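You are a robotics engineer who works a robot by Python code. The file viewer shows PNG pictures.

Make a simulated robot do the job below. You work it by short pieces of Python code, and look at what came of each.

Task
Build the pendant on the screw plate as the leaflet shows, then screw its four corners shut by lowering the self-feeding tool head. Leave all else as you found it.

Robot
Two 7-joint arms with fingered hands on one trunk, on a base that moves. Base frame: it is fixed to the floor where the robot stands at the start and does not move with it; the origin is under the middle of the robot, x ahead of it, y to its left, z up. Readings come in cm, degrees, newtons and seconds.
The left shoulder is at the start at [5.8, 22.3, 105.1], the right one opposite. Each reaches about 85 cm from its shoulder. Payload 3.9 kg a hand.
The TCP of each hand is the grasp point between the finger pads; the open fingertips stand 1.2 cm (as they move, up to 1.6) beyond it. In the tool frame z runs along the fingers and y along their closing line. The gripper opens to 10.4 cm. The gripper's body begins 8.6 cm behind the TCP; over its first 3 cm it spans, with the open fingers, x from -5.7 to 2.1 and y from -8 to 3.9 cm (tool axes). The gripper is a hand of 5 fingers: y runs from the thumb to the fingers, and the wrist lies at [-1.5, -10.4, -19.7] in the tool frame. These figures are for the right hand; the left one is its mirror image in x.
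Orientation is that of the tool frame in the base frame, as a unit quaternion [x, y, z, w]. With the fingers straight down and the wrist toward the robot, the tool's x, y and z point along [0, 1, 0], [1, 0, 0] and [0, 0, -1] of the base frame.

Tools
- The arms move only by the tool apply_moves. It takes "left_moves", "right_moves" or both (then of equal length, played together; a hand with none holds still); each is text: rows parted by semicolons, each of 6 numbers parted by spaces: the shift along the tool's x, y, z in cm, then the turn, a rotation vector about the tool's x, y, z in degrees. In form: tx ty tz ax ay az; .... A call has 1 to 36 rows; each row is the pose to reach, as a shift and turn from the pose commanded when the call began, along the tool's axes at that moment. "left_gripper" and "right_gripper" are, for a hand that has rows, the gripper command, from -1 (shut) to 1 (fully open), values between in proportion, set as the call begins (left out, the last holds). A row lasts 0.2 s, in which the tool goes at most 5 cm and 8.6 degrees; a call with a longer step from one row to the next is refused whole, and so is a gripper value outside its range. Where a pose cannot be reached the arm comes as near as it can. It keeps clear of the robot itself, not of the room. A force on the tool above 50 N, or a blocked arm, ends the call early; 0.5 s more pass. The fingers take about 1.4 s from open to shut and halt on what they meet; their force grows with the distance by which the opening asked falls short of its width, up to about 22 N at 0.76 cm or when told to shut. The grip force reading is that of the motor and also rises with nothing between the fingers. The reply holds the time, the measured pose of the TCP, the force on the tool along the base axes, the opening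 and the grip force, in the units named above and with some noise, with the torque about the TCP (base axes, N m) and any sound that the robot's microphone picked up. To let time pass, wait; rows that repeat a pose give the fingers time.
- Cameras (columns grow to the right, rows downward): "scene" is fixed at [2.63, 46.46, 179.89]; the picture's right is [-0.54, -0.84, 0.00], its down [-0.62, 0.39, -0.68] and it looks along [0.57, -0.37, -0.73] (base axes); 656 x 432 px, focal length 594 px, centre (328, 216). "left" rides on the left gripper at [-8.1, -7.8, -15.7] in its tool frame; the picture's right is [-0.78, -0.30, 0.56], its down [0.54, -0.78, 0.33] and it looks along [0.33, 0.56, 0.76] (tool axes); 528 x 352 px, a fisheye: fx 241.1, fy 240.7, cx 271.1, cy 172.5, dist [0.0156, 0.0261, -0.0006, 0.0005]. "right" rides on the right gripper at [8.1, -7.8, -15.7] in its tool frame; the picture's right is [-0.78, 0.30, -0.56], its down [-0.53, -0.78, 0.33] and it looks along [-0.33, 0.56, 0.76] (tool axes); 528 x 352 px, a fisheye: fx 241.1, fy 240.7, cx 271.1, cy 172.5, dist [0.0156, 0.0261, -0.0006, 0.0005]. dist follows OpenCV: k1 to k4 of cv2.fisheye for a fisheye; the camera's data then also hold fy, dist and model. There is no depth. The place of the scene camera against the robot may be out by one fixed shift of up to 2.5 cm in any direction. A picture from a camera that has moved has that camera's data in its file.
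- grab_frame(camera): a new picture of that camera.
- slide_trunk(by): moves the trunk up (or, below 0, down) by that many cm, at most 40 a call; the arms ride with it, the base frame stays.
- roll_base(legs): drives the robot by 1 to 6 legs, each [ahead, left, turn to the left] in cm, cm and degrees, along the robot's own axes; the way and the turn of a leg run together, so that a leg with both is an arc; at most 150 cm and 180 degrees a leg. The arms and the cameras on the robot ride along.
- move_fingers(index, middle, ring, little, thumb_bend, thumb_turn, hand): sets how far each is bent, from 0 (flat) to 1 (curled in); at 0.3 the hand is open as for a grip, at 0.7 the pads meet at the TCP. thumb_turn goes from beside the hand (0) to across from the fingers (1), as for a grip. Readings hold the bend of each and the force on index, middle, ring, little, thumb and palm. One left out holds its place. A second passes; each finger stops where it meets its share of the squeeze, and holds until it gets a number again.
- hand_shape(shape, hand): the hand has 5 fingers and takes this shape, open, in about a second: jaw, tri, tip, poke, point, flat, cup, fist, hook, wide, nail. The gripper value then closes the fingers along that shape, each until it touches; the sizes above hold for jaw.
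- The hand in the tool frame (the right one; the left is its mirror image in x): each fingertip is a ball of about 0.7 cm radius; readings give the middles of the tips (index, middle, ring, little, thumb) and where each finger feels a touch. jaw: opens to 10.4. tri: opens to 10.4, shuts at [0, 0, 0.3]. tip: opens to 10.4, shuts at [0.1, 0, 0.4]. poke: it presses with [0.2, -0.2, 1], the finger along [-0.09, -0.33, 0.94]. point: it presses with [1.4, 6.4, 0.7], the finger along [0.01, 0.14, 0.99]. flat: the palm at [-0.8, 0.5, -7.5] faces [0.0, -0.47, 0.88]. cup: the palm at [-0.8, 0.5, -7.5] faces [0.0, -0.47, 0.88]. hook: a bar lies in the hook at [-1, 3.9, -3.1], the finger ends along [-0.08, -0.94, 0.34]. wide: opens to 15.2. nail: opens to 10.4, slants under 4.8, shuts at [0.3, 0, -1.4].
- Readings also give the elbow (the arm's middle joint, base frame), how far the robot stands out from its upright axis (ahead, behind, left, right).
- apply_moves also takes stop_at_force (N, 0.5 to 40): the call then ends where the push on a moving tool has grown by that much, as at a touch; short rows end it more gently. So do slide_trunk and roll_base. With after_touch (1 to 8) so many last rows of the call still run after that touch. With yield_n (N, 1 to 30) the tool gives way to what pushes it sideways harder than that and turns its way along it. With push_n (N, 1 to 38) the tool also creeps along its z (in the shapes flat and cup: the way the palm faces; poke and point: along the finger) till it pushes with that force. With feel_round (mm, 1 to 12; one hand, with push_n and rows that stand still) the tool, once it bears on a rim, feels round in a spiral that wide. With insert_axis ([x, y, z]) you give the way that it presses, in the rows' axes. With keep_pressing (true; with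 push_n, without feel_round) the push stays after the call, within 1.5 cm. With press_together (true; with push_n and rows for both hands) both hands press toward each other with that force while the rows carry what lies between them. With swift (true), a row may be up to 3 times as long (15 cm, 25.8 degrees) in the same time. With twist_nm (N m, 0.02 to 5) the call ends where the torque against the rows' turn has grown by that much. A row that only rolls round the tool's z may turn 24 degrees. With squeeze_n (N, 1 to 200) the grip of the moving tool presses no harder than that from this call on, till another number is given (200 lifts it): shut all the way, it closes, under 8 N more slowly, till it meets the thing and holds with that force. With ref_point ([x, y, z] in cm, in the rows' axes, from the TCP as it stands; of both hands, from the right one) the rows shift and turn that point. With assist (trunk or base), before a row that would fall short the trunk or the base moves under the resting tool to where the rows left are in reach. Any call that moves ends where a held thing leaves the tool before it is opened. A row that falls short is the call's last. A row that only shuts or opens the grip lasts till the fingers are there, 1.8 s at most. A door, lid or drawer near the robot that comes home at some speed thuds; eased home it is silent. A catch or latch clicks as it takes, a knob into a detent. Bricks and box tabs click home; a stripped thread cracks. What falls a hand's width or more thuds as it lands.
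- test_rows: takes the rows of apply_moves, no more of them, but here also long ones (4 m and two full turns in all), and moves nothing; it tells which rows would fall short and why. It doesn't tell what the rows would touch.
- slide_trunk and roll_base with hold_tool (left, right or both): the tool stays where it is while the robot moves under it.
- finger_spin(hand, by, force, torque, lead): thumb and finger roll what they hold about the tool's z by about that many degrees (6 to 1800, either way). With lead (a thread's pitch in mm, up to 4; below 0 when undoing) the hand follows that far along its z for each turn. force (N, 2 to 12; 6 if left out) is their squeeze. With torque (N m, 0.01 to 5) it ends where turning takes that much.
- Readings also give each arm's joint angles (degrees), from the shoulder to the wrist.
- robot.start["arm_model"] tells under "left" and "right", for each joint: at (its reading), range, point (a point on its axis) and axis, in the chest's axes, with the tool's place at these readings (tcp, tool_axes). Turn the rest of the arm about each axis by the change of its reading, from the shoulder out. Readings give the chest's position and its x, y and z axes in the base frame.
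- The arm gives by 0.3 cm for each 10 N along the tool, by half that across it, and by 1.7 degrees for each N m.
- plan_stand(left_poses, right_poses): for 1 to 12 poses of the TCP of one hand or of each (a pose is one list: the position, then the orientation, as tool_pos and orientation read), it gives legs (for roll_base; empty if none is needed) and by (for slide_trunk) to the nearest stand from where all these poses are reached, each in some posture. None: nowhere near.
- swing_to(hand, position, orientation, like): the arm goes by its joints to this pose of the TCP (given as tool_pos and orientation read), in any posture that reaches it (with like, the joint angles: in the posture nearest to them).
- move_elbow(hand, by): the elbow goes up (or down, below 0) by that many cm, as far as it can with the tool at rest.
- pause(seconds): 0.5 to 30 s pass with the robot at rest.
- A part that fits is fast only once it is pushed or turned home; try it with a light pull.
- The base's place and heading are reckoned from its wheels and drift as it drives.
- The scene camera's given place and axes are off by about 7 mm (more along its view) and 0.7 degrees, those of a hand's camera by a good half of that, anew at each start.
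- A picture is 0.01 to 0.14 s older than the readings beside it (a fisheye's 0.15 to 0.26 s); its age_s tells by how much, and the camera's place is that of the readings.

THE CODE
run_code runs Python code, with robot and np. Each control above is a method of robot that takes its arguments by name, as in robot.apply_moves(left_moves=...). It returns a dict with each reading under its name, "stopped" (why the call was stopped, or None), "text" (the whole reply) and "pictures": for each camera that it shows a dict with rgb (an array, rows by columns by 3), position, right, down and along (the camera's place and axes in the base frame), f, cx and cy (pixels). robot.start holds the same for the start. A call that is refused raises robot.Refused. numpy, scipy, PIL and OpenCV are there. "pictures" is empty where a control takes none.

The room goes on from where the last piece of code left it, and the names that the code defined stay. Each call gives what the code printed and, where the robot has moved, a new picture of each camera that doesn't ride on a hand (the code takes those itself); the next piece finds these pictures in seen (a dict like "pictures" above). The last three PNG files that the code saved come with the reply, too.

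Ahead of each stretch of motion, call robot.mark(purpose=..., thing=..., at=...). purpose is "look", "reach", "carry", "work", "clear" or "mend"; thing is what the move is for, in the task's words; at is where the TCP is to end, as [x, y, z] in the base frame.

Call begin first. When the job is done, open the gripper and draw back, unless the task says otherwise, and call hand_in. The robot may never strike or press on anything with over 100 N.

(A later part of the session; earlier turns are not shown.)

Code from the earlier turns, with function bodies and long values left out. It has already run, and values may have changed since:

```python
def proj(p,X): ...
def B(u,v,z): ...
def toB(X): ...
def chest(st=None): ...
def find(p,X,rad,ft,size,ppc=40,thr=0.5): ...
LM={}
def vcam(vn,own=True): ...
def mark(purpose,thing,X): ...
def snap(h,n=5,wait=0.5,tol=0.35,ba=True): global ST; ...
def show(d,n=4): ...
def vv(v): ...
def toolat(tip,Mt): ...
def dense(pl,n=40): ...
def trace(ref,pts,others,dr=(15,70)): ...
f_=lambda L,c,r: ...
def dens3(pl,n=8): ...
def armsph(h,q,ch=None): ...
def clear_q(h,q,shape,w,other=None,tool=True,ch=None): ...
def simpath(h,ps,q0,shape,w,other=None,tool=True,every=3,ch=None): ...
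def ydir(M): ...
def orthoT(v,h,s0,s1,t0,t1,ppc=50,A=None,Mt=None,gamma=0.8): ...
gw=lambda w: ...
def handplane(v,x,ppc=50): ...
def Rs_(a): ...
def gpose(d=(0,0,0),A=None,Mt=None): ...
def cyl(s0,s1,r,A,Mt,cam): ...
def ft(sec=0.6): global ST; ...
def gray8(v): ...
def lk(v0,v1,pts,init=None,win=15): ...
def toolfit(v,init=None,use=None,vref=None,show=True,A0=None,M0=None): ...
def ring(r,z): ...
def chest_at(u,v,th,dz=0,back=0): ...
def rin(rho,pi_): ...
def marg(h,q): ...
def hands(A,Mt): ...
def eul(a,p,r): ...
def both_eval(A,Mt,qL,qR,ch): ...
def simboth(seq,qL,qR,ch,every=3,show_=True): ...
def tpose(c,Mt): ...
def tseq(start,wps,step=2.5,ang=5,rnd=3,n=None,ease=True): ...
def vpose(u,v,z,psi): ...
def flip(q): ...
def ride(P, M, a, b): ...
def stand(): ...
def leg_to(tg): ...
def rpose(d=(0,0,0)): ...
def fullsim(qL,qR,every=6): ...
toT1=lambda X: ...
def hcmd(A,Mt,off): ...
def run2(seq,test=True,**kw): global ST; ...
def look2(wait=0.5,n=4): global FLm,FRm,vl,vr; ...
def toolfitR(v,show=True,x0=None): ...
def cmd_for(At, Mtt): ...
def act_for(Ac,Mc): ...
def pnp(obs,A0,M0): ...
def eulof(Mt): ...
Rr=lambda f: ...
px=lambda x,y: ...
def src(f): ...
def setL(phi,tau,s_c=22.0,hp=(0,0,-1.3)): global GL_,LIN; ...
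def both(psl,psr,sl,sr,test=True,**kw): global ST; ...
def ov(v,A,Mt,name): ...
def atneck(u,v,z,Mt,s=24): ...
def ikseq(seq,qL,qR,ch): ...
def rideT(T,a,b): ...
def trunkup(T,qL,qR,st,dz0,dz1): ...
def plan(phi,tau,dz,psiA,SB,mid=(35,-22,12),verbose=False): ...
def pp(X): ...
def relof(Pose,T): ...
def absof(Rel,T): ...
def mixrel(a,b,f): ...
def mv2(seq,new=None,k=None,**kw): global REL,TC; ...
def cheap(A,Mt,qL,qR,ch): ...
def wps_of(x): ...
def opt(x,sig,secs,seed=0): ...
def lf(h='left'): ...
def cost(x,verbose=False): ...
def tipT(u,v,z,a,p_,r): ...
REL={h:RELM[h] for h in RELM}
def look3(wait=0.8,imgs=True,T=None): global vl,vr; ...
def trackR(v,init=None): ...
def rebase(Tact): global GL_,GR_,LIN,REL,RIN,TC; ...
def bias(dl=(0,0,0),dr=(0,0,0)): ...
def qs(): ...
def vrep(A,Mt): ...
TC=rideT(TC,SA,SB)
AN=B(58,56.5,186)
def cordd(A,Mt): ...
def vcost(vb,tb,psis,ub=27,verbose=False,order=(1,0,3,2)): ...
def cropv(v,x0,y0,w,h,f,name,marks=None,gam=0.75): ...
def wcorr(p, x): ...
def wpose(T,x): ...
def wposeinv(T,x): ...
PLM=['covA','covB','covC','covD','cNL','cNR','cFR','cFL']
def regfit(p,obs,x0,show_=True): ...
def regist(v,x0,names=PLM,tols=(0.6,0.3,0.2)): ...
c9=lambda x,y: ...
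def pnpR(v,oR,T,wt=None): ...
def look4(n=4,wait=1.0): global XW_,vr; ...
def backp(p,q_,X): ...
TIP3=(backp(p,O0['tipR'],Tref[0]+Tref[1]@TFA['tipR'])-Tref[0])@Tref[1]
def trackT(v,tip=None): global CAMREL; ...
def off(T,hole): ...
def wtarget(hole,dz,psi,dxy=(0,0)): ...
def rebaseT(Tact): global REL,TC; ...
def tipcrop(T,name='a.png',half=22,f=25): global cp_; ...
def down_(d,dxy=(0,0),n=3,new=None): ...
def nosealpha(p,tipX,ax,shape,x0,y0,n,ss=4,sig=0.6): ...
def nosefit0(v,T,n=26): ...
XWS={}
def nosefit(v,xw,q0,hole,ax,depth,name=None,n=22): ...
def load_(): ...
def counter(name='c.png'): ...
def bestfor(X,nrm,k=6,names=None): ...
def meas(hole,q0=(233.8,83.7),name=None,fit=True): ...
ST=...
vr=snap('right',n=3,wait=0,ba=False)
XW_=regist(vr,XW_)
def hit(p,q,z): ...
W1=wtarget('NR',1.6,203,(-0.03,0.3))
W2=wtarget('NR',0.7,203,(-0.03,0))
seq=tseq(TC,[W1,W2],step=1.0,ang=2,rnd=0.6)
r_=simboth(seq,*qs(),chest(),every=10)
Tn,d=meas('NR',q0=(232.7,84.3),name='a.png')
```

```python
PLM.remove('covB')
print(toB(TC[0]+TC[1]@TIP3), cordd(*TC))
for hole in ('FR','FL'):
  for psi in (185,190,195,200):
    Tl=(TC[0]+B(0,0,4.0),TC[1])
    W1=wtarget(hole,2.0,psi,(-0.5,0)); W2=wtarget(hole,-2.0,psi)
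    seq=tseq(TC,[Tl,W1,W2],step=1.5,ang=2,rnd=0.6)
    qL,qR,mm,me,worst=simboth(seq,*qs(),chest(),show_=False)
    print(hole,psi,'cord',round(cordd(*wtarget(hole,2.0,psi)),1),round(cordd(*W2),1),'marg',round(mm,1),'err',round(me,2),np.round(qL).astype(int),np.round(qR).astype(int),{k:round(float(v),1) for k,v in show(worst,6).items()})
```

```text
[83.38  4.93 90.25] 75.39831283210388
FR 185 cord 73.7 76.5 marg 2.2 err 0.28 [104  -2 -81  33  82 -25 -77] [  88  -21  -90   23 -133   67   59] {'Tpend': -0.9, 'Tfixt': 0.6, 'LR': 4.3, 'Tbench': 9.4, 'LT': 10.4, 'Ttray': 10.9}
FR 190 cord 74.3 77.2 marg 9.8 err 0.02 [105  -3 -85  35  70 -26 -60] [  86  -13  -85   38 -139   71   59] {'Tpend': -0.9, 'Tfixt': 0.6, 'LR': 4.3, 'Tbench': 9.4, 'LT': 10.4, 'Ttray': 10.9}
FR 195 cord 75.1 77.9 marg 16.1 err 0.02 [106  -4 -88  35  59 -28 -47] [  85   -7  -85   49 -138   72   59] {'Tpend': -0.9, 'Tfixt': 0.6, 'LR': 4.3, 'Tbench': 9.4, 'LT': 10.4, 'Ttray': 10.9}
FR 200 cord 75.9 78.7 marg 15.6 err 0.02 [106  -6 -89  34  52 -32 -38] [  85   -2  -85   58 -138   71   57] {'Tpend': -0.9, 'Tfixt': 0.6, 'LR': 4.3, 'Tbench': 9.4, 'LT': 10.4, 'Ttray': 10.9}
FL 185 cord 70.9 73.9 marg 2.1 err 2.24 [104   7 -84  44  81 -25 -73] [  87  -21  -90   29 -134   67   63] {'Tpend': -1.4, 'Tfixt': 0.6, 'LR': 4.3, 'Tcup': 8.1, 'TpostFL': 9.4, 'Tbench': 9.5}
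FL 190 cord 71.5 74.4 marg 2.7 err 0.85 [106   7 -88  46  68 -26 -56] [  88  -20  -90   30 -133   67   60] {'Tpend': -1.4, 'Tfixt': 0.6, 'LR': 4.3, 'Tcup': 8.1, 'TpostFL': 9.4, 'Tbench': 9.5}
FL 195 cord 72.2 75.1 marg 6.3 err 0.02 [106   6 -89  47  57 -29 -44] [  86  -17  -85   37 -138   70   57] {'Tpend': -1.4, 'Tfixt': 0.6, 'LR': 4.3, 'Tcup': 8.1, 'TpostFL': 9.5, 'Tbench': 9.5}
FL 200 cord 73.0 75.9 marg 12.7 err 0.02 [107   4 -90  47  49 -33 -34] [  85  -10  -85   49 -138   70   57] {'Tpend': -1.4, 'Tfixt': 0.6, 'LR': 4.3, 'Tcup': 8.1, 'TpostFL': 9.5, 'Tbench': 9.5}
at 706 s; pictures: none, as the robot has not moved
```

```python
print({k:np.round(toB(LM[k]['X']),1).tolist() for k in LM})
p0=wcorr(vcam(vr),XW_); Tw=wpose(TC,XW_)
def camat(T):
    Tw2=wpose(T,XW_); Rm=Tw2[1]@Tw[1].T; q=dict(p0); q['position']=Tw2[0]+Rm@(p0['position']-Tw[0])
    for k_ in ('right','down','along'): q[k_]=Rm@np.array(p0[k_])
    return q
for hole,psi in (('FR',190),('FL',198)):
    q=camat(wtarget(hole,0.5,psi)); print(hole,toB(q['position']),{k:np.round(proj(q,LM[k]['X'])).astype(int).tolist() for k in LM})
print(toB(AN))
```

```text
{'h00': [83.9, 9.9, 88.9], 'h01': [83.9, 7.7, 88.9], 'h02': [83.9, 5.5, 88.9], 'h10': [86.2, 9.9, 88.9], 'h11': [86.2, 7.7, 88.9], 'h12': [86.2, 5.5, 88.9], 'h20': [88.5, 9.9, 88.9], 'h21': [88.5, 7.7, 88.9], 'h22': [88.5, 5.6, 88.9], 'h30': [93.9, 9.9, 88.9], 'h31': [93.9, 7.8, 88.9], 'h32': [93.9, 5.6, 88.9], 'h40': [96.2, 10.0, 88.9], 'h41': [96.2, 7.8, 88.9], 'h42': [96.2, 5.6, 88.9], 'h50': [98.5, 10.0, 88.9], 'h51': [98.5, 7.8, 88.9], 'h52': [98.5, 5.6, 88.9], 'cNL': [82.8, 11.2, 89.0], 'cNR': [82.8, -4.8, 89.0], 'cFL': [99.6, 11.3, 89.0], 'cs00': [68.3, 2.3, 82.4], 'cs01': [65.7, 2.3, 82.4], 'cs10': [68.3, -0.2, 82.4], 'cs11': [65.7, -0.2, 82.4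], 'cs20': [68.3, -2.7, 82.4], 'cs21': [65.7, -2.7, 82.4], 'cs30': [68.3, -5.2, 82.4], 'cs31': [65.6, -5.2, 82.4], 'covA': [83.3, 10.0, 91.9], 'covB': [83.3, 5.4, 91.9], 'covC': [99.3, 10.1, 92.0], 'covD': [99.3, 5.5, 92.0], 'covR1': [68.2, -7.5, 82.4], 'covR2': [65.6, -7.5, 82.4], 'pcbgreen': [75.1, 23.4, 81.3], 'pcbred': [72.5, 23.4, 81.3], 'pcbor': [72.4, 33.2, 81.3], 'pcbteal': [74.9, 33.1, 81.4], 'kblack': [66.0, 8.0, 83.1], 'kpurp1': [75.3, 19.5, 83.1], 'kpurp2': [66.8, 11.2, 83.1], 'kwhite': [72.2, 19.1, 83.1], 'kgreen': [68.6, 17.5, 83.1], 'kblue1': [65.0, 17.5, 83.1], 'kred': [68.0, 36.4, 83.0], 'kblue2': [75.5, -12.7, 83.1], 'g00': [68.6, 28.6, 82.2], 'g01': [66.0, 28.6, 82.2], 'g10': [68.6, 26.2, 82.5], 'g11': [65.9, 26.2, 82.5], 'g20': [68.5, 23.7, 82.8], 'g21': [65.9, 23.7, 82.8], 'g30': [68.5, 21.2, 83.1], 'g31': [65.9, 21.2, 83.1], 'gr0': [68.6, 30.9, 82.0], 'gr1': [66.0, 30.9, 82.0], 'gp0': [67.3, 29.9, 82.1], 'gp1': [67.2, 24.9, 82.7], 'hp1': [74.0, 10.8, 83.5], 'hp2': [74.1, 5.9, 83.4], 'hsFL': [76.3, 15.9, 83.8], 'hsNL': [71.8, 15.9, 83.8], 'hsFR': [76.4, -0.0, 83.8], 'hsNR': [71.8, -0.1, 83.8], 'wash1': [87.8, 25.1, 80.6], 'wash2': [99.4, 25.2, 81.0], 'e0': [88.5, 11.2, 89.0], 'e1': [93.9, 11.2, 89.0], 'cFR': [99.7, -4.7, 89.0], 'hold1': [68.7, 14.2, 82.1], 'HhsFL': [99.3, 5.4, 91.7], 'HhsNL': [99.3, 10.0, 91.7], 'HhsFR': [83.3, 5.4, 91.7], 'HhsNR': [83.3, 10.0, 91.7], 'Ppcbgreen': [85.5, 6.4, 90.7], 'Ppcbred': [85.5, 9.0, 90.7], 'Ppcbteal': [95.3, 6.4, 90.7], 'Ppcbplus': [88.0, 6.4, 90.7], 'Gg00': [93.0, 6.4, 91.5], 'Gg01': [93.0, 9.1, 91.5], 'Gg10': [90.5, 6.5, 91.5], 'Gg11': [90.5, 9.1, 91.5], 'Gg20': [88.0, 6.5, 91.5], 'Gg21': [88.0, 9.1, 91.5], 'Gg30': [85.5, 6.5, 91.5], 'Gg31': [85.5, 9.1, 91.5], 'Ggr0': [95.3, 6.4, 91.5], 'Ggr1': [93.2, 5.3, 94.7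]}
FR [ 82.41  11.55 120.03] {'h00': [332, -2], 'h01': [317, -12], 'h02': [301, -22], 'h10': [322, 14], 'h11': [306, 4], 'h12': [291, -6], 'h20': [311, 29], 'h21': [296, 19], 'h22': [282, 10], 'h30': [289, 61], 'h31': [275, 53], 'h32': [261, 44], 'h40': [280, 74], 'h41': [267, 66], 'h42': [254, 57], 'h50': [272, 87], 'h51': [259, 78], 'h52': [247, 70], 'cNL': [347, -3], 'cNR': [233, -67], 'cFL': [276, 97], 'cs00': [353, -124], 'cs01': [364, -139], 'cs10': [336, -133], 'cs11': [347, -148], 'cs20': [319, -142], 'cs21': [330, -157], 'cs30': [302, -149], 'cs31': [313, -165], 'covA': [334, -6], 'covB': [298, -29], 'covC': [264, 99], 'covD': [235, 81], 'covR1': [287, -156], 'covR2': [297, -172], 'pcbgreen': [446, 13], 'pcbred': [457, 1], 'pcbor': [498, 48], 'pcbteal': [487, 59], 'kblack': [402, -115], 'kpurp1': [429, -4], 'kpurp2': [420, -94], 'kwhite': [442, -23], 'kgreen': [449, -51], 'kblue1': [467, -71], 'kred': [534, 47], 'kblue2': [227, -124], 'g00': [501, 9], 'g01': [513, -3], 'g10': [492, -4], 'g11': [504, -17], 'g20': [482, -17], 'g21': [494, -31], 'g30': [470, -31], 'g31': [482, -45], 'gr0': [509, 21], 'gr1': [521, 9], 'gp0': [512, 10], 'gp1': [493, -17], 'hp1': [384, -55], 'hp2': [352, -77], 'hsFL': [406, -17], 'hsNL': [427, -43], 'hsFR': [302, -86], 'hsNR': [321, -116], 'wash1': [397, 78], 'wash2': [353, 124], 'e0': [319, 34], 'e1': [296, 67], 'cFR': [187, 43], 'hold1': [428, -67], 'HhsFL': [236, 80], 'HhsNL': [264, 98], 'HhsFR': [298, -29], 'HhsNR': [335, -5], 'Ppcbgreen': [297, -7], 'Ppcbred': [317, 5], 'Ppcbteal': [257, 59], 'Ppcbplus': [286, 11], 'Gg00': [264, 46], 'Gg01': [282, 57], 'Gg10': [274, 29], 'Gg11': [293, 41], 'Gg20': [285, 11], 'Gg21': [304, 24], 'Gg30': [296, -7], 'Gg31': [316, 6], 'Ggr0': [255, 60], 'Ggr1': [246, 48]}
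FL [ 81.7   13.73 120.05] {'h00': [314, -12], 'h01': [300, -24], 'h02': [285, -35], 'h10': [302, 2], 'h11': [288, -9], 'h12': [274, -20], 'h20': [290, 16], 'h21': [276, 5], 'h22': [263, -6], 'h30': [264, 46], 'h31': [252, 36], 'h32': [240, 26], 'h40': [255, 58], 'h41': [243, 49], 'h42': [231, 39], 'h50': [246, 70], 'h51': [234, 60], 'h52': [223, 51], 'cNL': [329, -12], 'cNR': [225, -87], 'cFL': [249, 81], 'cs00': [354, -129], 'cs01': [368, -142], 'cs10': [339, -140], 'cs11': [353, -154], 'cs20': [324, -151], 'cs21': [337, -165], 'cs30': [308, -160], 'cs31': [321, -175], 'covA': [315, -17], 'covB': [281, -43], 'covC': [235, 81], 'covD': [210, 61], 'covR1': [295, -169], 'covR2': [307, -184], 'pcbgreen': [430, 17], 'pcbred': [443, 6], 'pcbor': [478, 58], 'pcbteal': [466, 67], 'kblack': [402, -114], 'kpurp1': [415, -3], 'kpurp2': [417, -92], 'kwhite': [429, -19], 'kgreen': [441, -46], 'kblue1': [461, -62], 'kred': [514, 62], 'kblue2': [231, -144], 'g00': [486, 20], 'g01': [499, 10], 'g10': [478, 6], 'g11': [491, -4], 'g20': [469, -9], 'g21': [483, -20], 'g30': [459, -24], 'g31': [473, -35], 'gr0': [493, 33], 'gr1': [506, 23], 'gp0': [496, 22], 'gp1': [480, -7], 'hp1': [376, -58], 'hp2': [346, -83], 'hsFL': [392, -18], 'hsNL': [417, -41], 'hsFR': [298, -98], 'hsNR': [321, -125], 'wash1': [374, 76], 'wash2': [325, 117], 'e0': [297, 22], 'e1': [271, 52], 'cFR': [169, 19], 'hold1': [421, -64], 'HhsFL': [210, 60], 'HhsNL': [236, 80], 'HhsFR': [282, -43], 'HhsNR': [315, -16], 'Ppcbgreen': [279, -21], 'Ppcbred': [297, -7], 'Ppcbteal': [233, 41], 'Ppcbplus': [266, -4], 'Gg00': [240, 28], 'Gg01': [257, 41], 'Gg10': [252, 12], 'Gg11': [269, 25], 'Gg20': [264, -4], 'Gg21': [282, 10], 'Gg30': [277, -21], 'Gg31': [296, -7], 'Ggr0': [231, 41], 'Ggr1': [221, 28]}
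[ 58.   56.5 186. ]
at 706 s; pictures: none, as the robot has not moved
```

```python
Tl=(TC[0]+B(0,0,4.3),TC[1])
W1=wtarget('FR',2.4,190,(-0.6,0)); W2=wtarget('FR',1.2,190,(-0.03,0))
seq=tseq(TC,[Tl,W1,W2],step=1.3,ang=1.5,rnd=1.0)
for T in seq[::2]: print(np.round(toB(wpose(T,XW_)[0]+wpose(T,XW_)[1]@TIP3),1),end=' ')
print(len(seq))
mark('carry','tool head',absof(REL['left'],W2)[0])
mv2(seq,bias(dr=(-0.3,0,0)),k=5)
vr=snap('right',n=4,wait=1.0,ba=False); FL_=np.array(ST['left_mean force']); FR_=np.array(ST['right_mean force'])
print('sth FL',np.round(FL_@TC[1],1),'FR',np.round(FR_@TC[1],1),'total',toB(FL_+FR_),'ffL',ST['left_finger forces'],'ffR',ST['right_finger forces'])
pw=wcorr(vcam(vr),XW_)
cropv(vr,150,0,200,130,6,'a.png',{k_:(proj(pw,LM[k_]['X']),(0,255,0)) for k_ in ('covC','covD','cFR','cFL','e0','e1')})
```

```text
[83.3  5.4 90.9] [83.3  5.4 93.3] [84.5  5.4 94.6] [86.8  5.4 94.5] [89.2  5.4 94.5] [91.6  5.4 94.5] [94.   5.5 94.4] [96.4  5.5 94.4] [98.6  5.5 94.1] [99.3  5.5 93.2] 19
left t 710.7 B [104.17   5.47 135.84] yaw -85.1 zax [ 0.98  0.09 -0.2 ] F [ 1.64 -4.57 -8.  ] T [ 0.77 -0.38  0.2 ] w 0.0 gf 14.8 ff [0.0, 0.0, 3.7, 9.9, 14.9, 0.0]
   q [108.3, -5.2, -80.0, 29.4, 73.4, -30.7, -67.8] elbow [ 60.68  31.31 132.11] tips [-0.63, -0.39, -1.02] [-0.24, -1.11, 0.3] stopped: None
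right t 710.7 B [ 97.82  15.63 109.33] yaw -152.2 zax [ 0.97 -0.17 -0.16] F [ -1.48   5.25 -25.9 ] T [-0.44 -0.26 -0.06] w 6.26 gf 31.6 ff [18.1, 8.1, 6.3, 11.8, 18.4, 0.0]
   q [90.2, -10.8, -86.4, 44.2, -134.6, 75.0, 61.0] elbow [ 58.51  -0.43 121.91] tips [0.42, 4.19, 0.37] [0.17, -3.56, 0.31] stopped: None
sth FL [ 8.   4.8 -0.8] FR [25.9 -5.4  0.7] TL [-0.2   0.5  -0.69] TR [0.06 0.18 0.48]
R281 landmarks 1 TCP [ 97.82  15.57 109.39] yaw -151.79 zax [0.9726, -0.1707] VD None F [ -1.53   5.47 -25.4 ] w 6.26
sth FL [ 9.1  5.1 -0.3] FR [25.7 -5.3  0.6] total [ -0.24   0.3  -34.75] ffL [0.0, 0.0, 3.6, 10.0, 15.1, 0.0] ffR [18.2, 8.1, 6.3, 11.7, 18.2, 0.0]
at 712 s; pictures: scene, a.png
```

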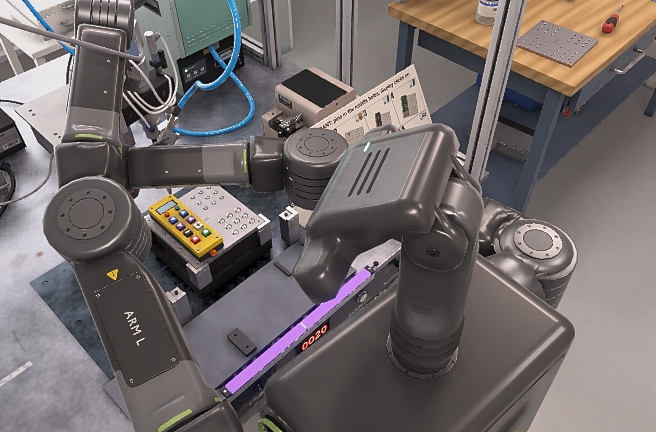

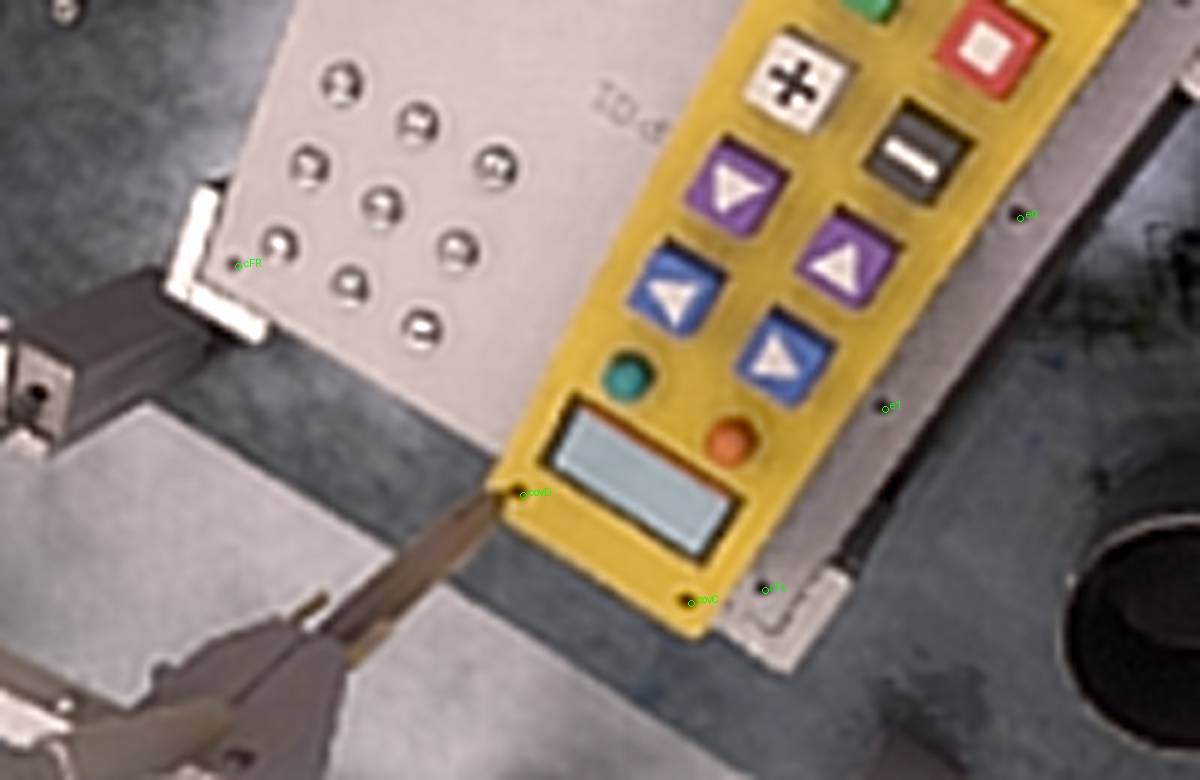

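```python
PLM[:]=['covC','cNL','cNR','cFR','cFL','e0','e1']
XW_=regist(vr,XW_)
pw=wcorr(vcam(vr),XW_)
for k_ in ['covC','covD','cFR','cFL','e0','e1']:
    l=LM[k_]; f=find(pw,l['X'],l['rad']*1.15,l['ft'],l['size']*1.15); print(k_,None if f is None else toB(f[1]-l['X']))
Tn,d=meas('FR',name='a.png'); tipcrop(Tn,'b.png')
```

```text
reg {'covC': 0.15, 'cFR': 0.05, 'cFL': 0.16, 'e0': 0.09, 'e1': 0.05} x [-0.07  0.58 -0.1 ] [ 0.02 -0.11  0.1 ]
covC [ 0.02 -0.01  0.  ]
covD None
cFR [0.01 0.   0.  ]
cFL [-0.03  0.    0.  ]
e0 [-0.    0.01  0.  ]
e1 [-0.   -0.01  0.  ]
R281 tip px [233.45  81.96] hole px [236.05  81.7 ] rms 5.4 on cover plane [ 0.26 -0.31]
FR tip-hole [-0.3  -0.11  0.91] tilt(u,v of top, deg) [-0.35 -0.23] psi 190.4
crop origin 211 59 f 25 pred tip [233.45  81.96]
at 712 s; pictures: a.png, b.png
```

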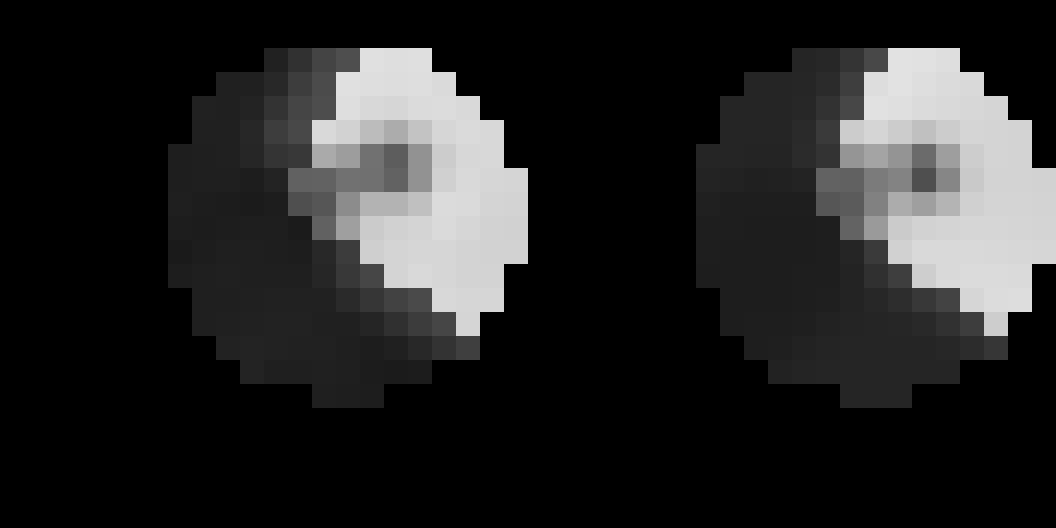

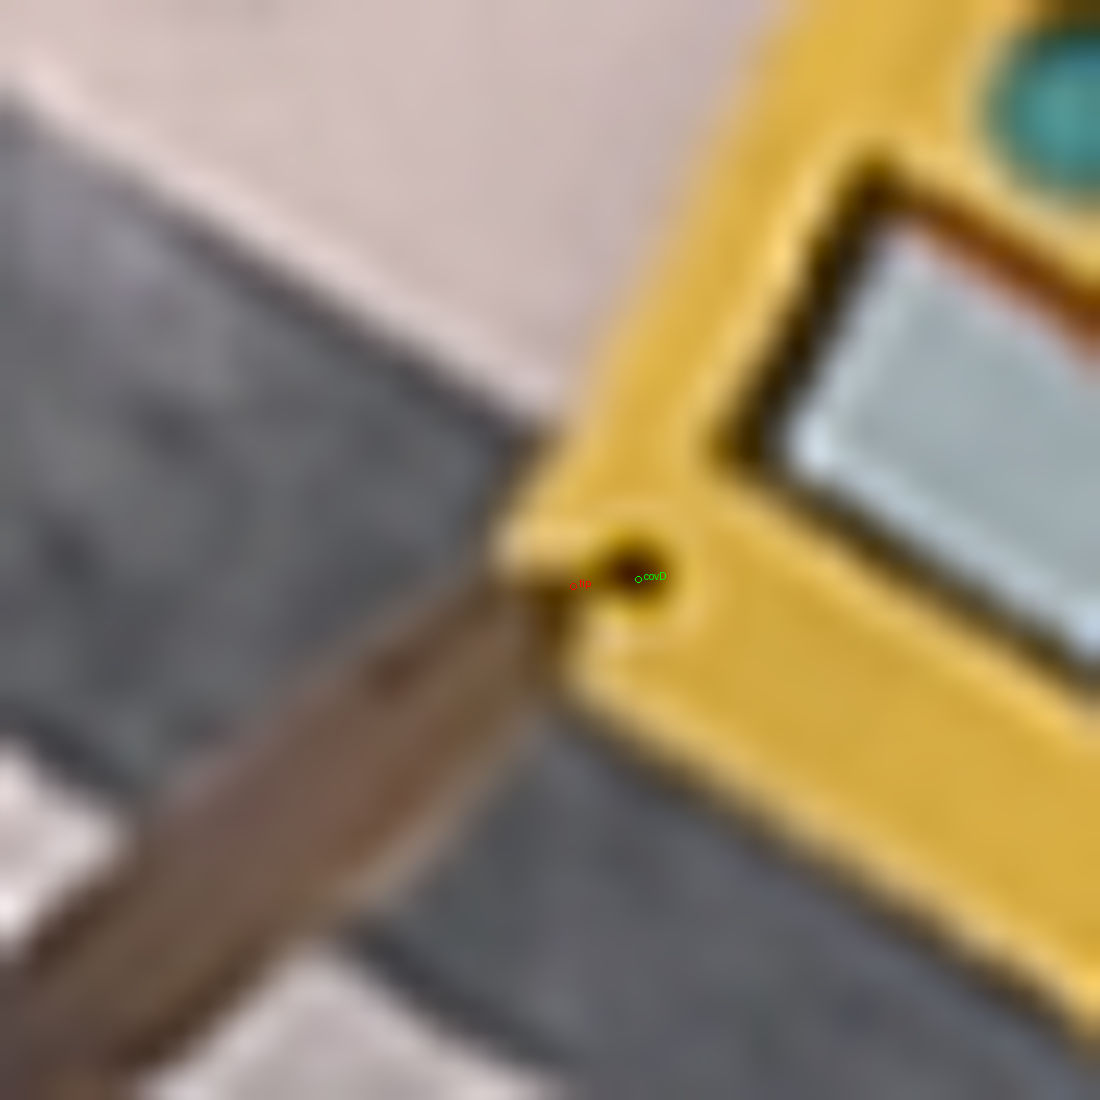

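```python
down_(0.85,(0.32,0.09),n=4)
look4()
Tn,d=meas('FR',q0=(233.4,82.0),name='a.png'); tipcrop(Tn,'b.png')
```

```text
left t 713.2 B [104.45   5.33 135.16] yaw -85.0 zax [ 0.98  0.09 -0.2 ] F [ 0.97 -4.32 -9.6 ] T [ 0.72 -0.38  0.15] w 0.0 gf 14.1 ff [0.0, 0.0, 3.6, 9.9, 15.2, 0.0]
   q [107.4, -5.0, -80.0, 29.6, 73.0, -30.0, -67.8] elbow [ 60.71  31.42 132.03] tips [-0.63, -0.39, -1.02] [-0.24, -1.11, 0.3] stopped: None
right t 713.2 B [ 98.09  15.86 108.4 ] yaw -152.2 zax [ 0.97 -0.17 -0.16] F [ -1.68   4.38 -25.2 ] T [-0.46 -0.24 -0.05] w 6.26 gf 30.3 ff [17.9, 8.0, 6.1, 11.6, 18.6, 0.0]
   q [89.5, -11.6, -86.7, 42.3, -135.0, 73.6, 60.7] elbow [ 58.68   0.21 121.67] tips [0.42, 4.19, 0.37] [0.17, -3.56, 0.31] stopped: None
sth FL [ 9.6  4.4 -0.2] FR [25.2 -4.5  1. ] TL [-0.15  0.5  -0.65] TR [0.05 0.16 0.5 ]
R282 landmarks 0 TCP [ 98.13  15.8  108.34] yaw -152.14 zax [0.9723, -0.1708] VD None F [ -1.49   4.74 -26.9 ] w 6.26
sth FL [ 9.4  4.6 -0.1] FR [25.  -5.4  0.6] total [ -0.45   0.71 -34.4 ] ffL [0.0, 0.0, 3.4, 10.1, 15.0, 0.1] ffR [18.0, 8.1, 6.2, 11.8, 18.3, 0.0]
[]
reg {'covC': 0.05, 'cFR': 0.04, 'cFL': 0.21, 'e1': 0.14} x [-0.07  0.47  0.07] [-0.01 -0.17  0.09]
R282 tip px [233.    81.88] hole px [233.38  81.92] rms 7.4 on cover plane [ 0.03 -0.05]
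FR tip-hole [-0.   -0.04  0.04] tilt(u,v of top, deg) [-0.3  -0.22] psi 190.4
crop origin 210 59 f 25 pred tip [233.    81.88]
at 714 s; pictures: scene, a.png, b.png
```

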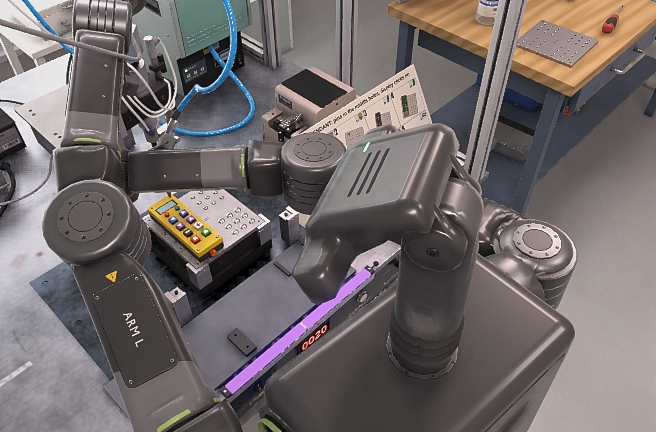

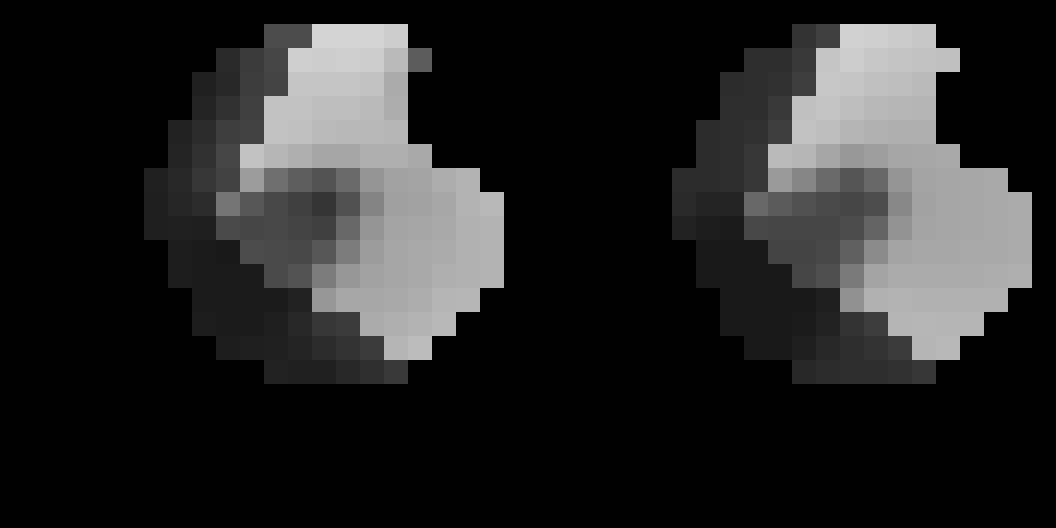

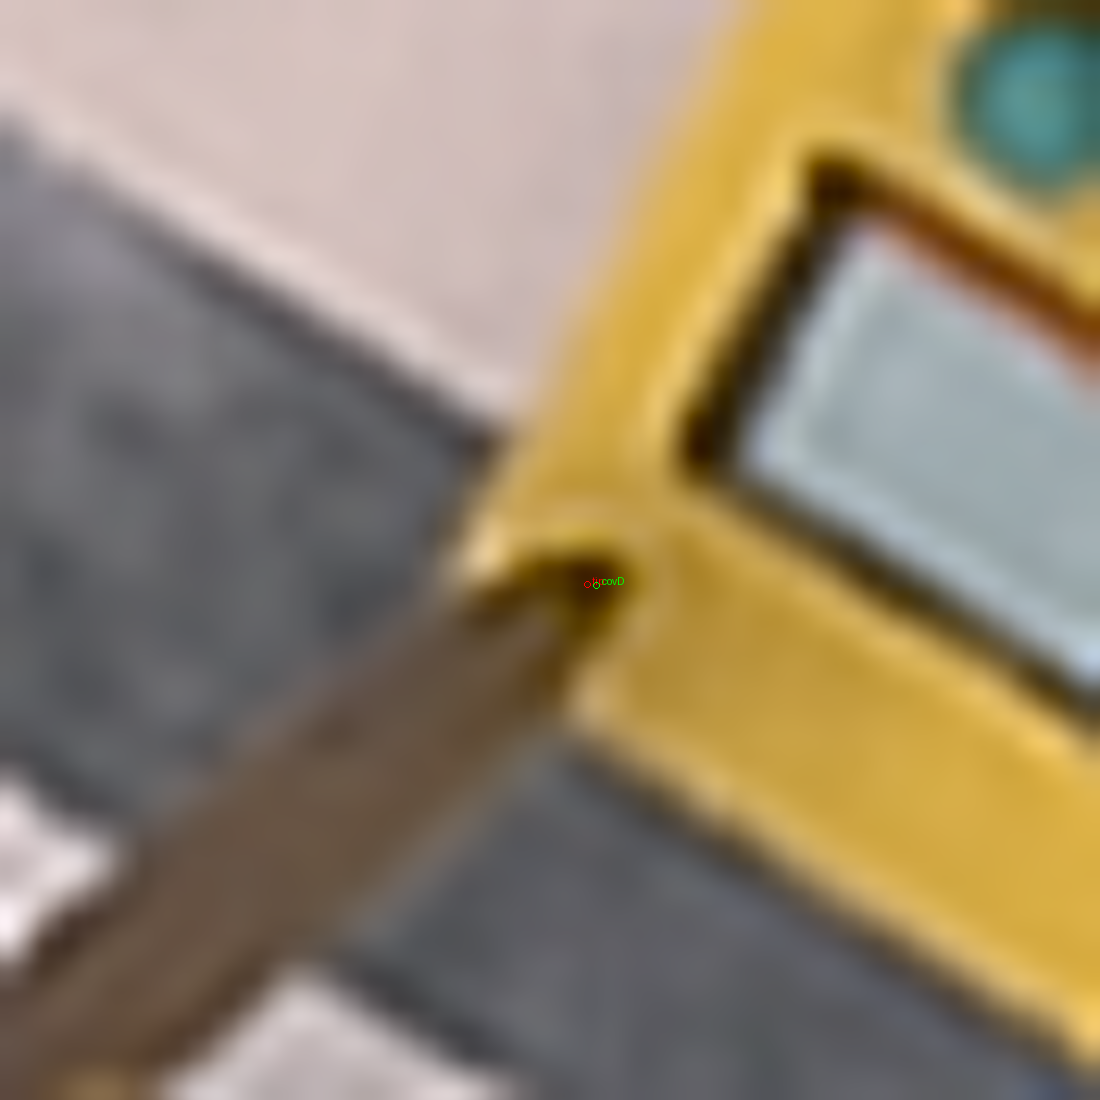

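```python
down_(0.45,(0.0,0.03),n=3)
look4()
Tn,d=meas('FR',q0=(232.5,82.4),name='a.png'); tipcrop(Tn,'b.png')
```

```text
left t 715.2 B [104.3    5.64 134.73] yaw -85.4 zax [ 0.98  0.09 -0.2 ] F [ 0.37 -4.29 -5.3 ] T [ 0.73 -0.24  0.19] w 0.0 gf 14.7 ff [0.0, 0.0, 3.4, 10.1, 15.8, 0.1]
   q [107.0, -4.3, -79.9, 30.7, 72.7, -29.8, -67.5] elbow [ 60.55  31.67 131.5 ] tips [-0.63, -0.39, -1.02] [-0.24, -1.11, 0.3] stopped: None
right t 715.2 B [ 98.09  15.87 108.18] yaw -151.9 zax [ 0.97 -0.17 -0.16] F [ -0.69   4.67 -23.4 ] T [-0.48 -0.25 -0.06] w 6.26 gf 30.9 ff [17.4, 7.7, 6.0, 11.4, 19.1, 0.0]
   q [89.1, -11.8, -87.0, 42.0, -135.3, 73.2, 61.0] elbow [ 58.93   0.17 121.34] tips [0.42, 4.19, 0.37] [0.17, -3.56, 0.31] stopped: None
sth FL [5.3 4.3 0.4] FR [23.4 -4.7 -0. ] TL [-0.19  0.36 -0.68] TR [0.06 0.17 0.51]
R283 landmarks 1 TCP [ 98.08  15.76 108.04] yaw -151.63 zax [0.9726, -0.1725] VD None F [ -1.11   3.73 -23.3 ] w 6.26
sth FL [ 5.4  4.  -0.4] FR [23.1 -4.7  0.8] total [ -0.38   0.7  -28.58] ffL [0.0, 0.1, 3.4, 10.2, 16.2, 0.0] ffR [17.5, 7.8, 6.1, 11.4, 19.0, 0.0]
[]
reg {'covC': 0.1, 'cFR': 0.09, 'cFL': 0.2, 'e0': 0.1, 'e1': 0.14} x [-0.04  0.53  0.02] [-0.08 -0.11  0.13]
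R283 tip px [232.65  82.35] hole px [232.25  82.55] rms 7.9 on cover plane [-0.06  0.04]
FR tip-hole [ 0.1  -0.02 -0.25] tilt(u,v of top, deg) [-0.46 -0.14] psi 190.3
crop origin 210 60 f 25 pred tip [232.65  82.35]
at 716 s; pictures: scene, a.png, b.png
```

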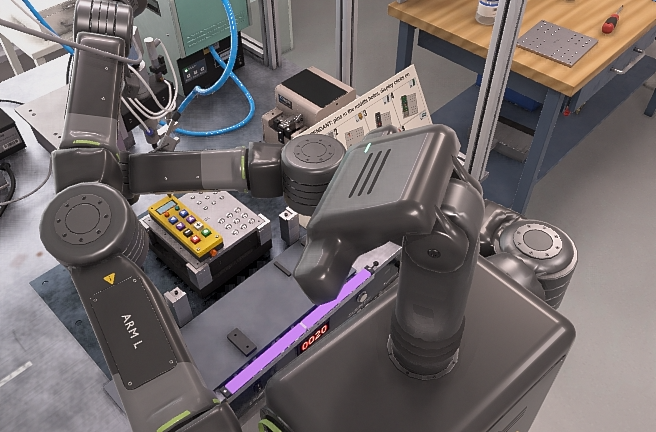

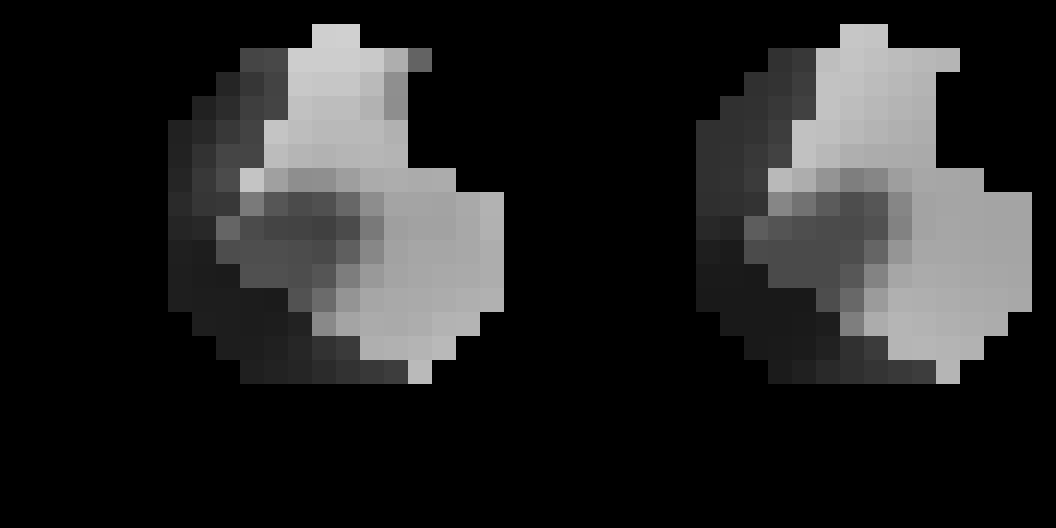

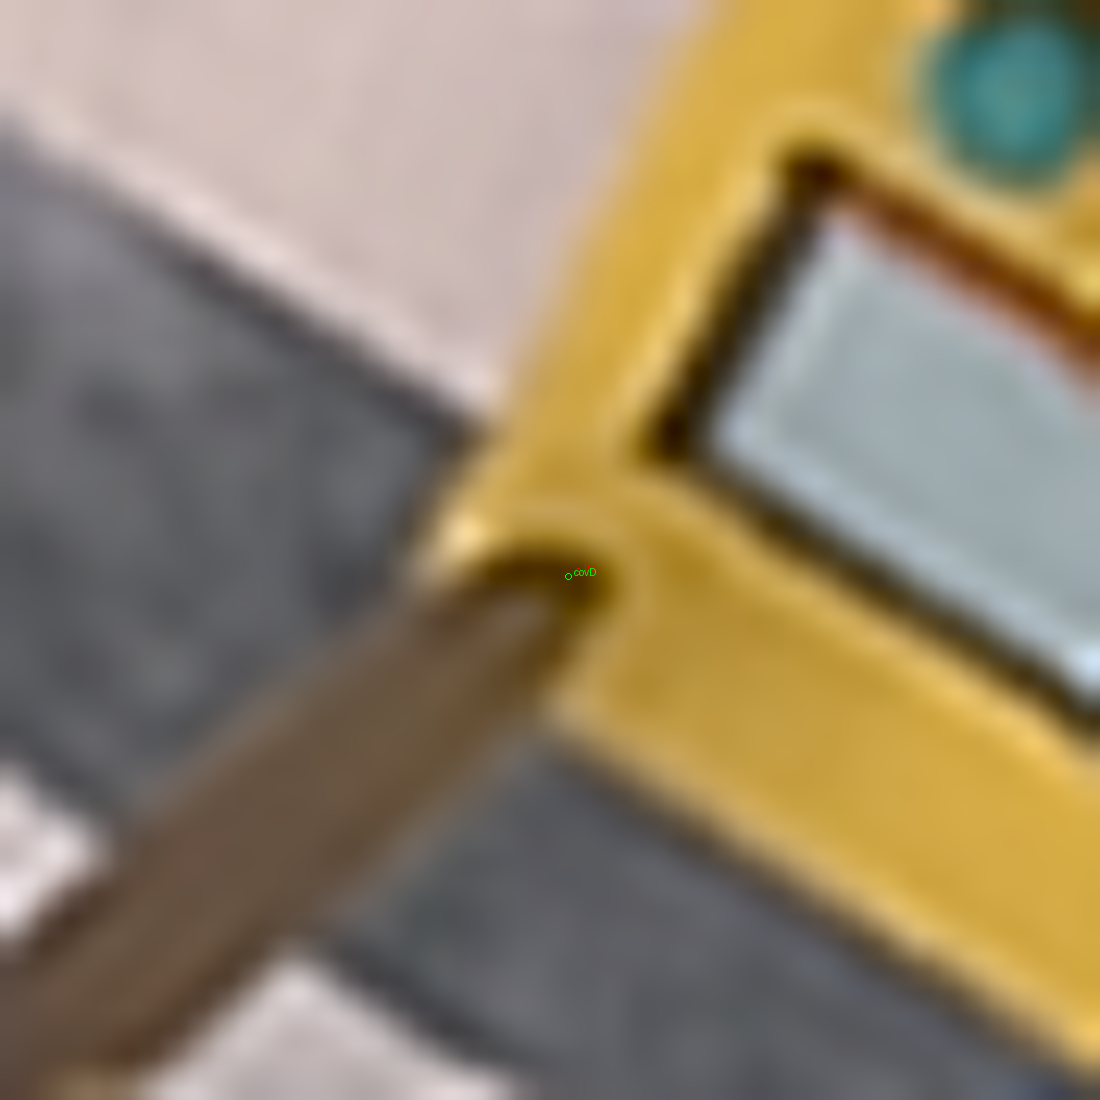

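```python
down_(1.5,(0.02,-0.02),n=6,new=bias(dr=(0.3,0,0)))
look4(wait=2.5)
tipcrop(Tn,'b.png'); counter()
```

```text
left t 717.7 B [104.24   5.67 133.44] yaw -85.6 zax [ 0.98  0.08 -0.2 ] F [ 1.36 -3.07 -2.6 ] T [ 0.6  -0.18  0.06] w 0.0 gf 14.0 ff [0.0, 0.0, 3.0, 8.9, 16.2, 0.0]
   q [105.6, -2.6, -80.9, 34.3, 69.8, -28.9, -63.6] elbow [ 61.02  32.64 130.8 ] tips [-0.63, -0.39, -1.02] [-0.24, -1.11, 0.3] stopped: None
right t 717.7 B [ 97.98  15.93 106.55] yaw -151.1 zax [ 0.97 -0.17 -0.15] F [ -1.59   6.61 -17.7 ] T [-0.46 -0.22 -0.12] w 6.25 gf 30.3 ff [15.1, 6.8, 5.5, 11.0, 20.9, 0.0]
   q [87.6, -12.1, -87.8, 41.2, -136.1, 71.8, 61.6] elbow [ 58.67   0.52 120.45] tips [0.48, 4.11, 0.39] [0.17, -3.56, 0.31] stopped: None
sth FL [ 2.6  3.3 -0.8] FR [17.7 -6.7  0.5] TL [-0.06  0.28 -0.56] TR [0.12 0.14 0.49]
R284 landmarks 0 TCP [ 98.05  15.81 106.6 ] yaw -150.88 zax [0.9731, -0.1729] VD None F [ -2.69   6.24 -18.  ] w 6.25
sth FL [ 2.8  3.  -0.7] FR [16.9 -6.2  0.9] total [ -0.72   3.12 -19.7 ] ffL [0.0, 0.0, 3.2, 8.9, 16.4, 0.1] ffR [15.1, 6.7, 5.5, 11.1, 21.0, 0.1]
[]
reg {'covC': 0.25, 'cFR': 0.04, 'cFL': 0.15, 'e1': 0.12} x [ 0.05  0.55 -0.07] [-0.18 -0.14 -0.07]
crop origin 205 64 f 25 pred tip [227.75  86.11]
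bar [151. 186. 172.]
at 720 s; pictures: scene, b.png, c.png
```

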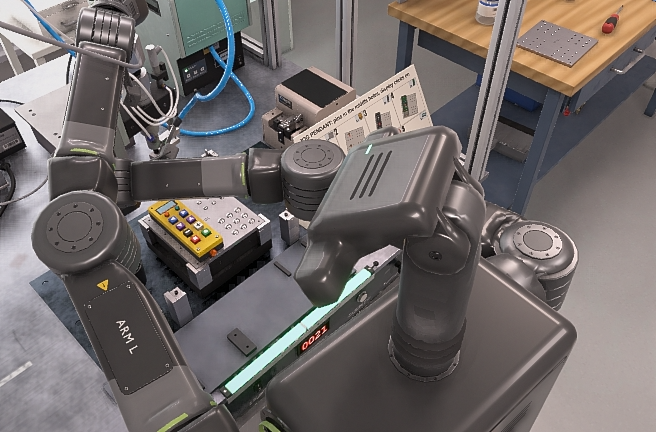

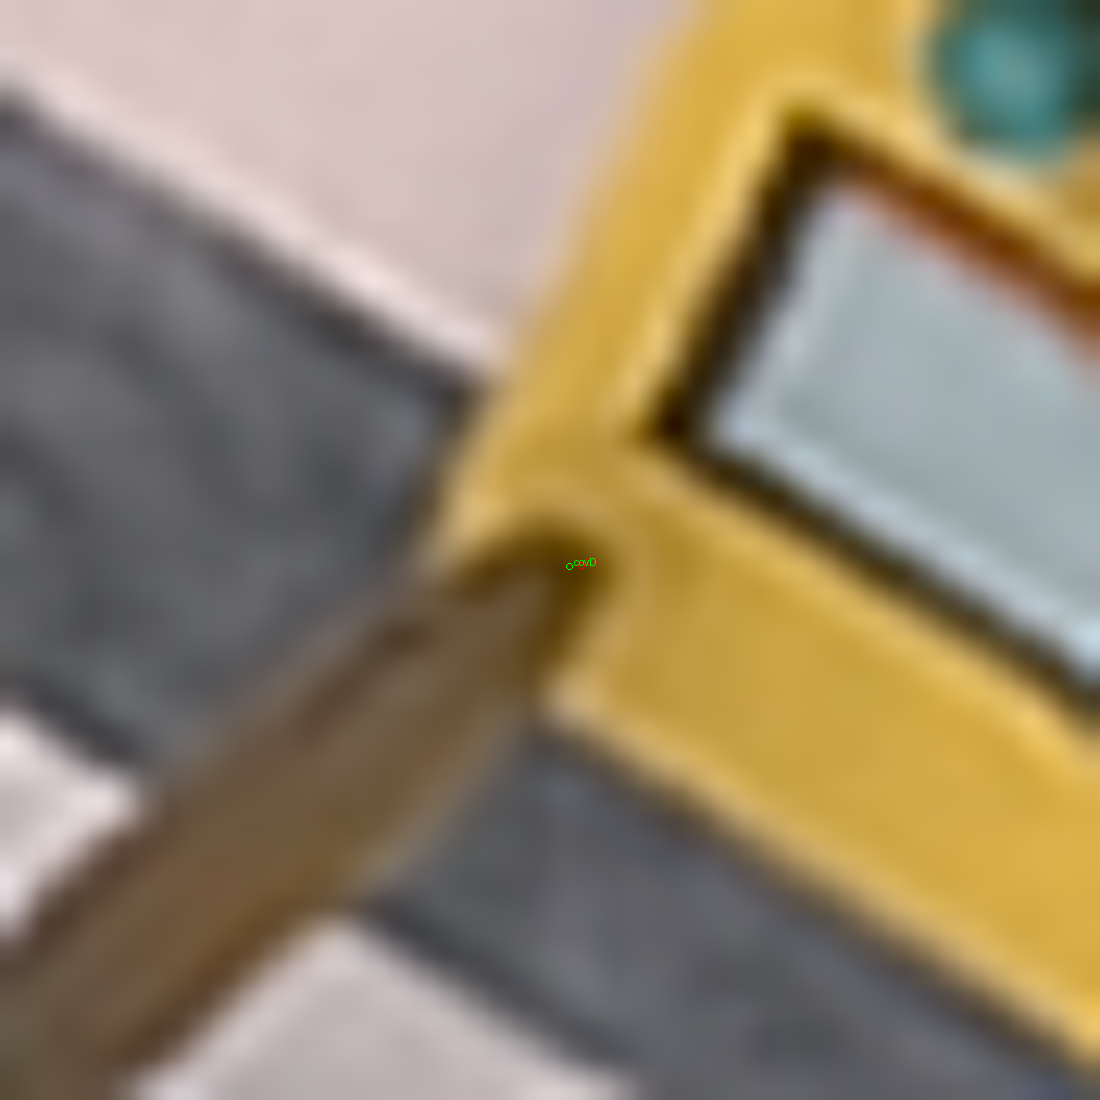

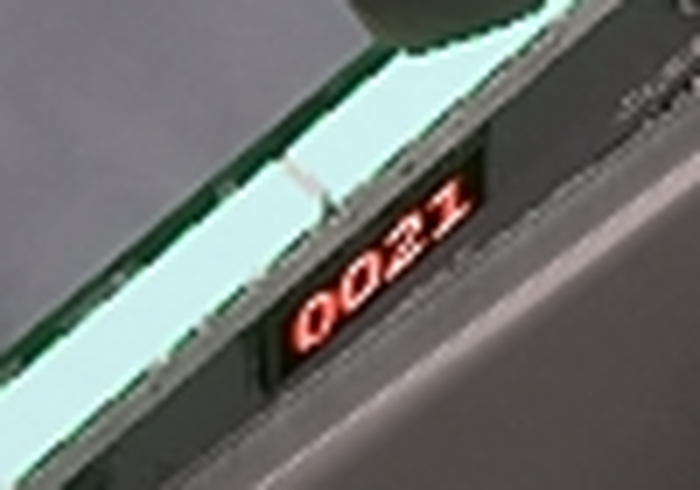

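```python
XW_=XWS['R282'].copy()
d0=off(TC,'FR')   # commanded; the free tip would be at about (0.0,0.0,-1.91)
rebaseT((TC[0]+B(*(np.array([0.0,0.0,-1.91])-d0)),TC[1])); off(TC,'FR')
Tl=(TC[0]+B(0,0,3.9),TC[1])
W1=wtarget('FL',1.8,197,(0,-0.3)); W2=wtarget('FL',0.9,197,(0.0,0))
seq=tseq(TC,[Tl,W1,W2],step=1.1,ang=1.5,rnd=0.8)
for T in seq: print(np.round(toB(wpose(T,XW_)[0]+wpose(T,XW_)[1]@TIP3),1),end=' ')
print(len(seq))
mark('carry','tool head',absof(REL['left'],W2)[0])
mv2(seq,bias(dr=(-0.3,0,0)),k=5)
PLM[:]=['cNL','cNR','cFR','cFL','e0','e1']
look4()
Tn,d=meas('FL',q0=(233.3,82.0),name='a.png'); tipcrop(Tn,'b.png',half=36,f=15)
```

```text
FR tip-hole [ 0.35  0.09 -1.5 ] tilt(u,v of top, deg) [-0.38 -0.11] psi 190.0
FR tip-hole [ 0.   -0.   -1.91] tilt(u,v of top, deg) [-0.38 -0.11] psi 190.0
[99.3  5.5 90.5] [99.3  5.5 91.6] [99.3  5.5 92.6] [99.3  5.6 93.6] [99.3  6.2 93.9] [99.3  7.  93.9] [99.3  7.9 93.8] [99.3  8.8 93.8] [99.3  9.6 93.6] [99.3 10.  93.2] [99.3 10.1 92.9] 11
left t 723.0 B [104.52  10.82 136.16] yaw -78.4 zax [ 0.96  0.2  -0.2 ] F [ 2.52 -5.18 -8.6 ] T [ 0.81 -0.31  0.15] w 0.0 gf 15.6 ff [0.0, 0.1, 3.3, 10.7, 16.6, 0.1]
   q [110.9, 3.1, -88.2, 40.9, 64.8, -32.9, -49.3] elbow [ 60.89  36.15 133.  ] tips [-0.63, -0.39, -1.02] [-0.24, -1.11, 0.3] stopped: None
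right t 723.0 B [ 97.05  20.28 109.2 ] yaw -145.1 zax [ 0.98 -0.06 -0.16] F [ -2.87   4.54 -27.5 ] T [-0.41 -0.48 -0.07] w 6.28 gf 32.4 ff [19.1, 8.2, 6.4, 11.8, 18.8, 0.0]
   q [90.4, -13.8, -86.2, 43.6, -133.5, 72.3, 57.1] elbow [ 58.47   1.36 121.24] tips [0.39, 4.19, 0.36] [0.17, -3.56, 0.31] stopped: None
sth FL [ 8.6  5.7 -0.9] FR [27.5 -5.1  1.4] TL [-0.15  0.53 -0.69] TR [0.07 0.34 0.53]
R285 landmarks 0 TCP [ 97.11  20.21 109.25] yaw -144.80 zax [0.9855, -0.0541] VD None F [ -3.7    6.78 -26.9 ] w 6.28
sth FL [ 8.3  5.8 -1.6] FR [26.7 -5.8  1.4] total [  0.16   0.12 -34.98] ffL [0.1, 0.0, 3.3, 11.1, 16.5, 0.1] ffR [19.1, 8.3, 6.4, 11.8, 18.8, 0.0]
[]
reg {'cFR': 0.0, 'cFL': 0.0} x [-0.02  0.58  0.  ] [-0.   -0.   -0.01]
R285 tip px [232.3   82.97] hole px [236.66  77.74] rms 5.9 on cover plane [ 1.1  -0.09]
FL tip-hole [0.47 0.06 0.98] tilt(u,v of top, deg) [-0.02 -0.09] psi 197.1
crop origin 196 46 f 15 pred tip [232.3   82.97]
at 724 s; pictures: scene, a.png, b.png
```

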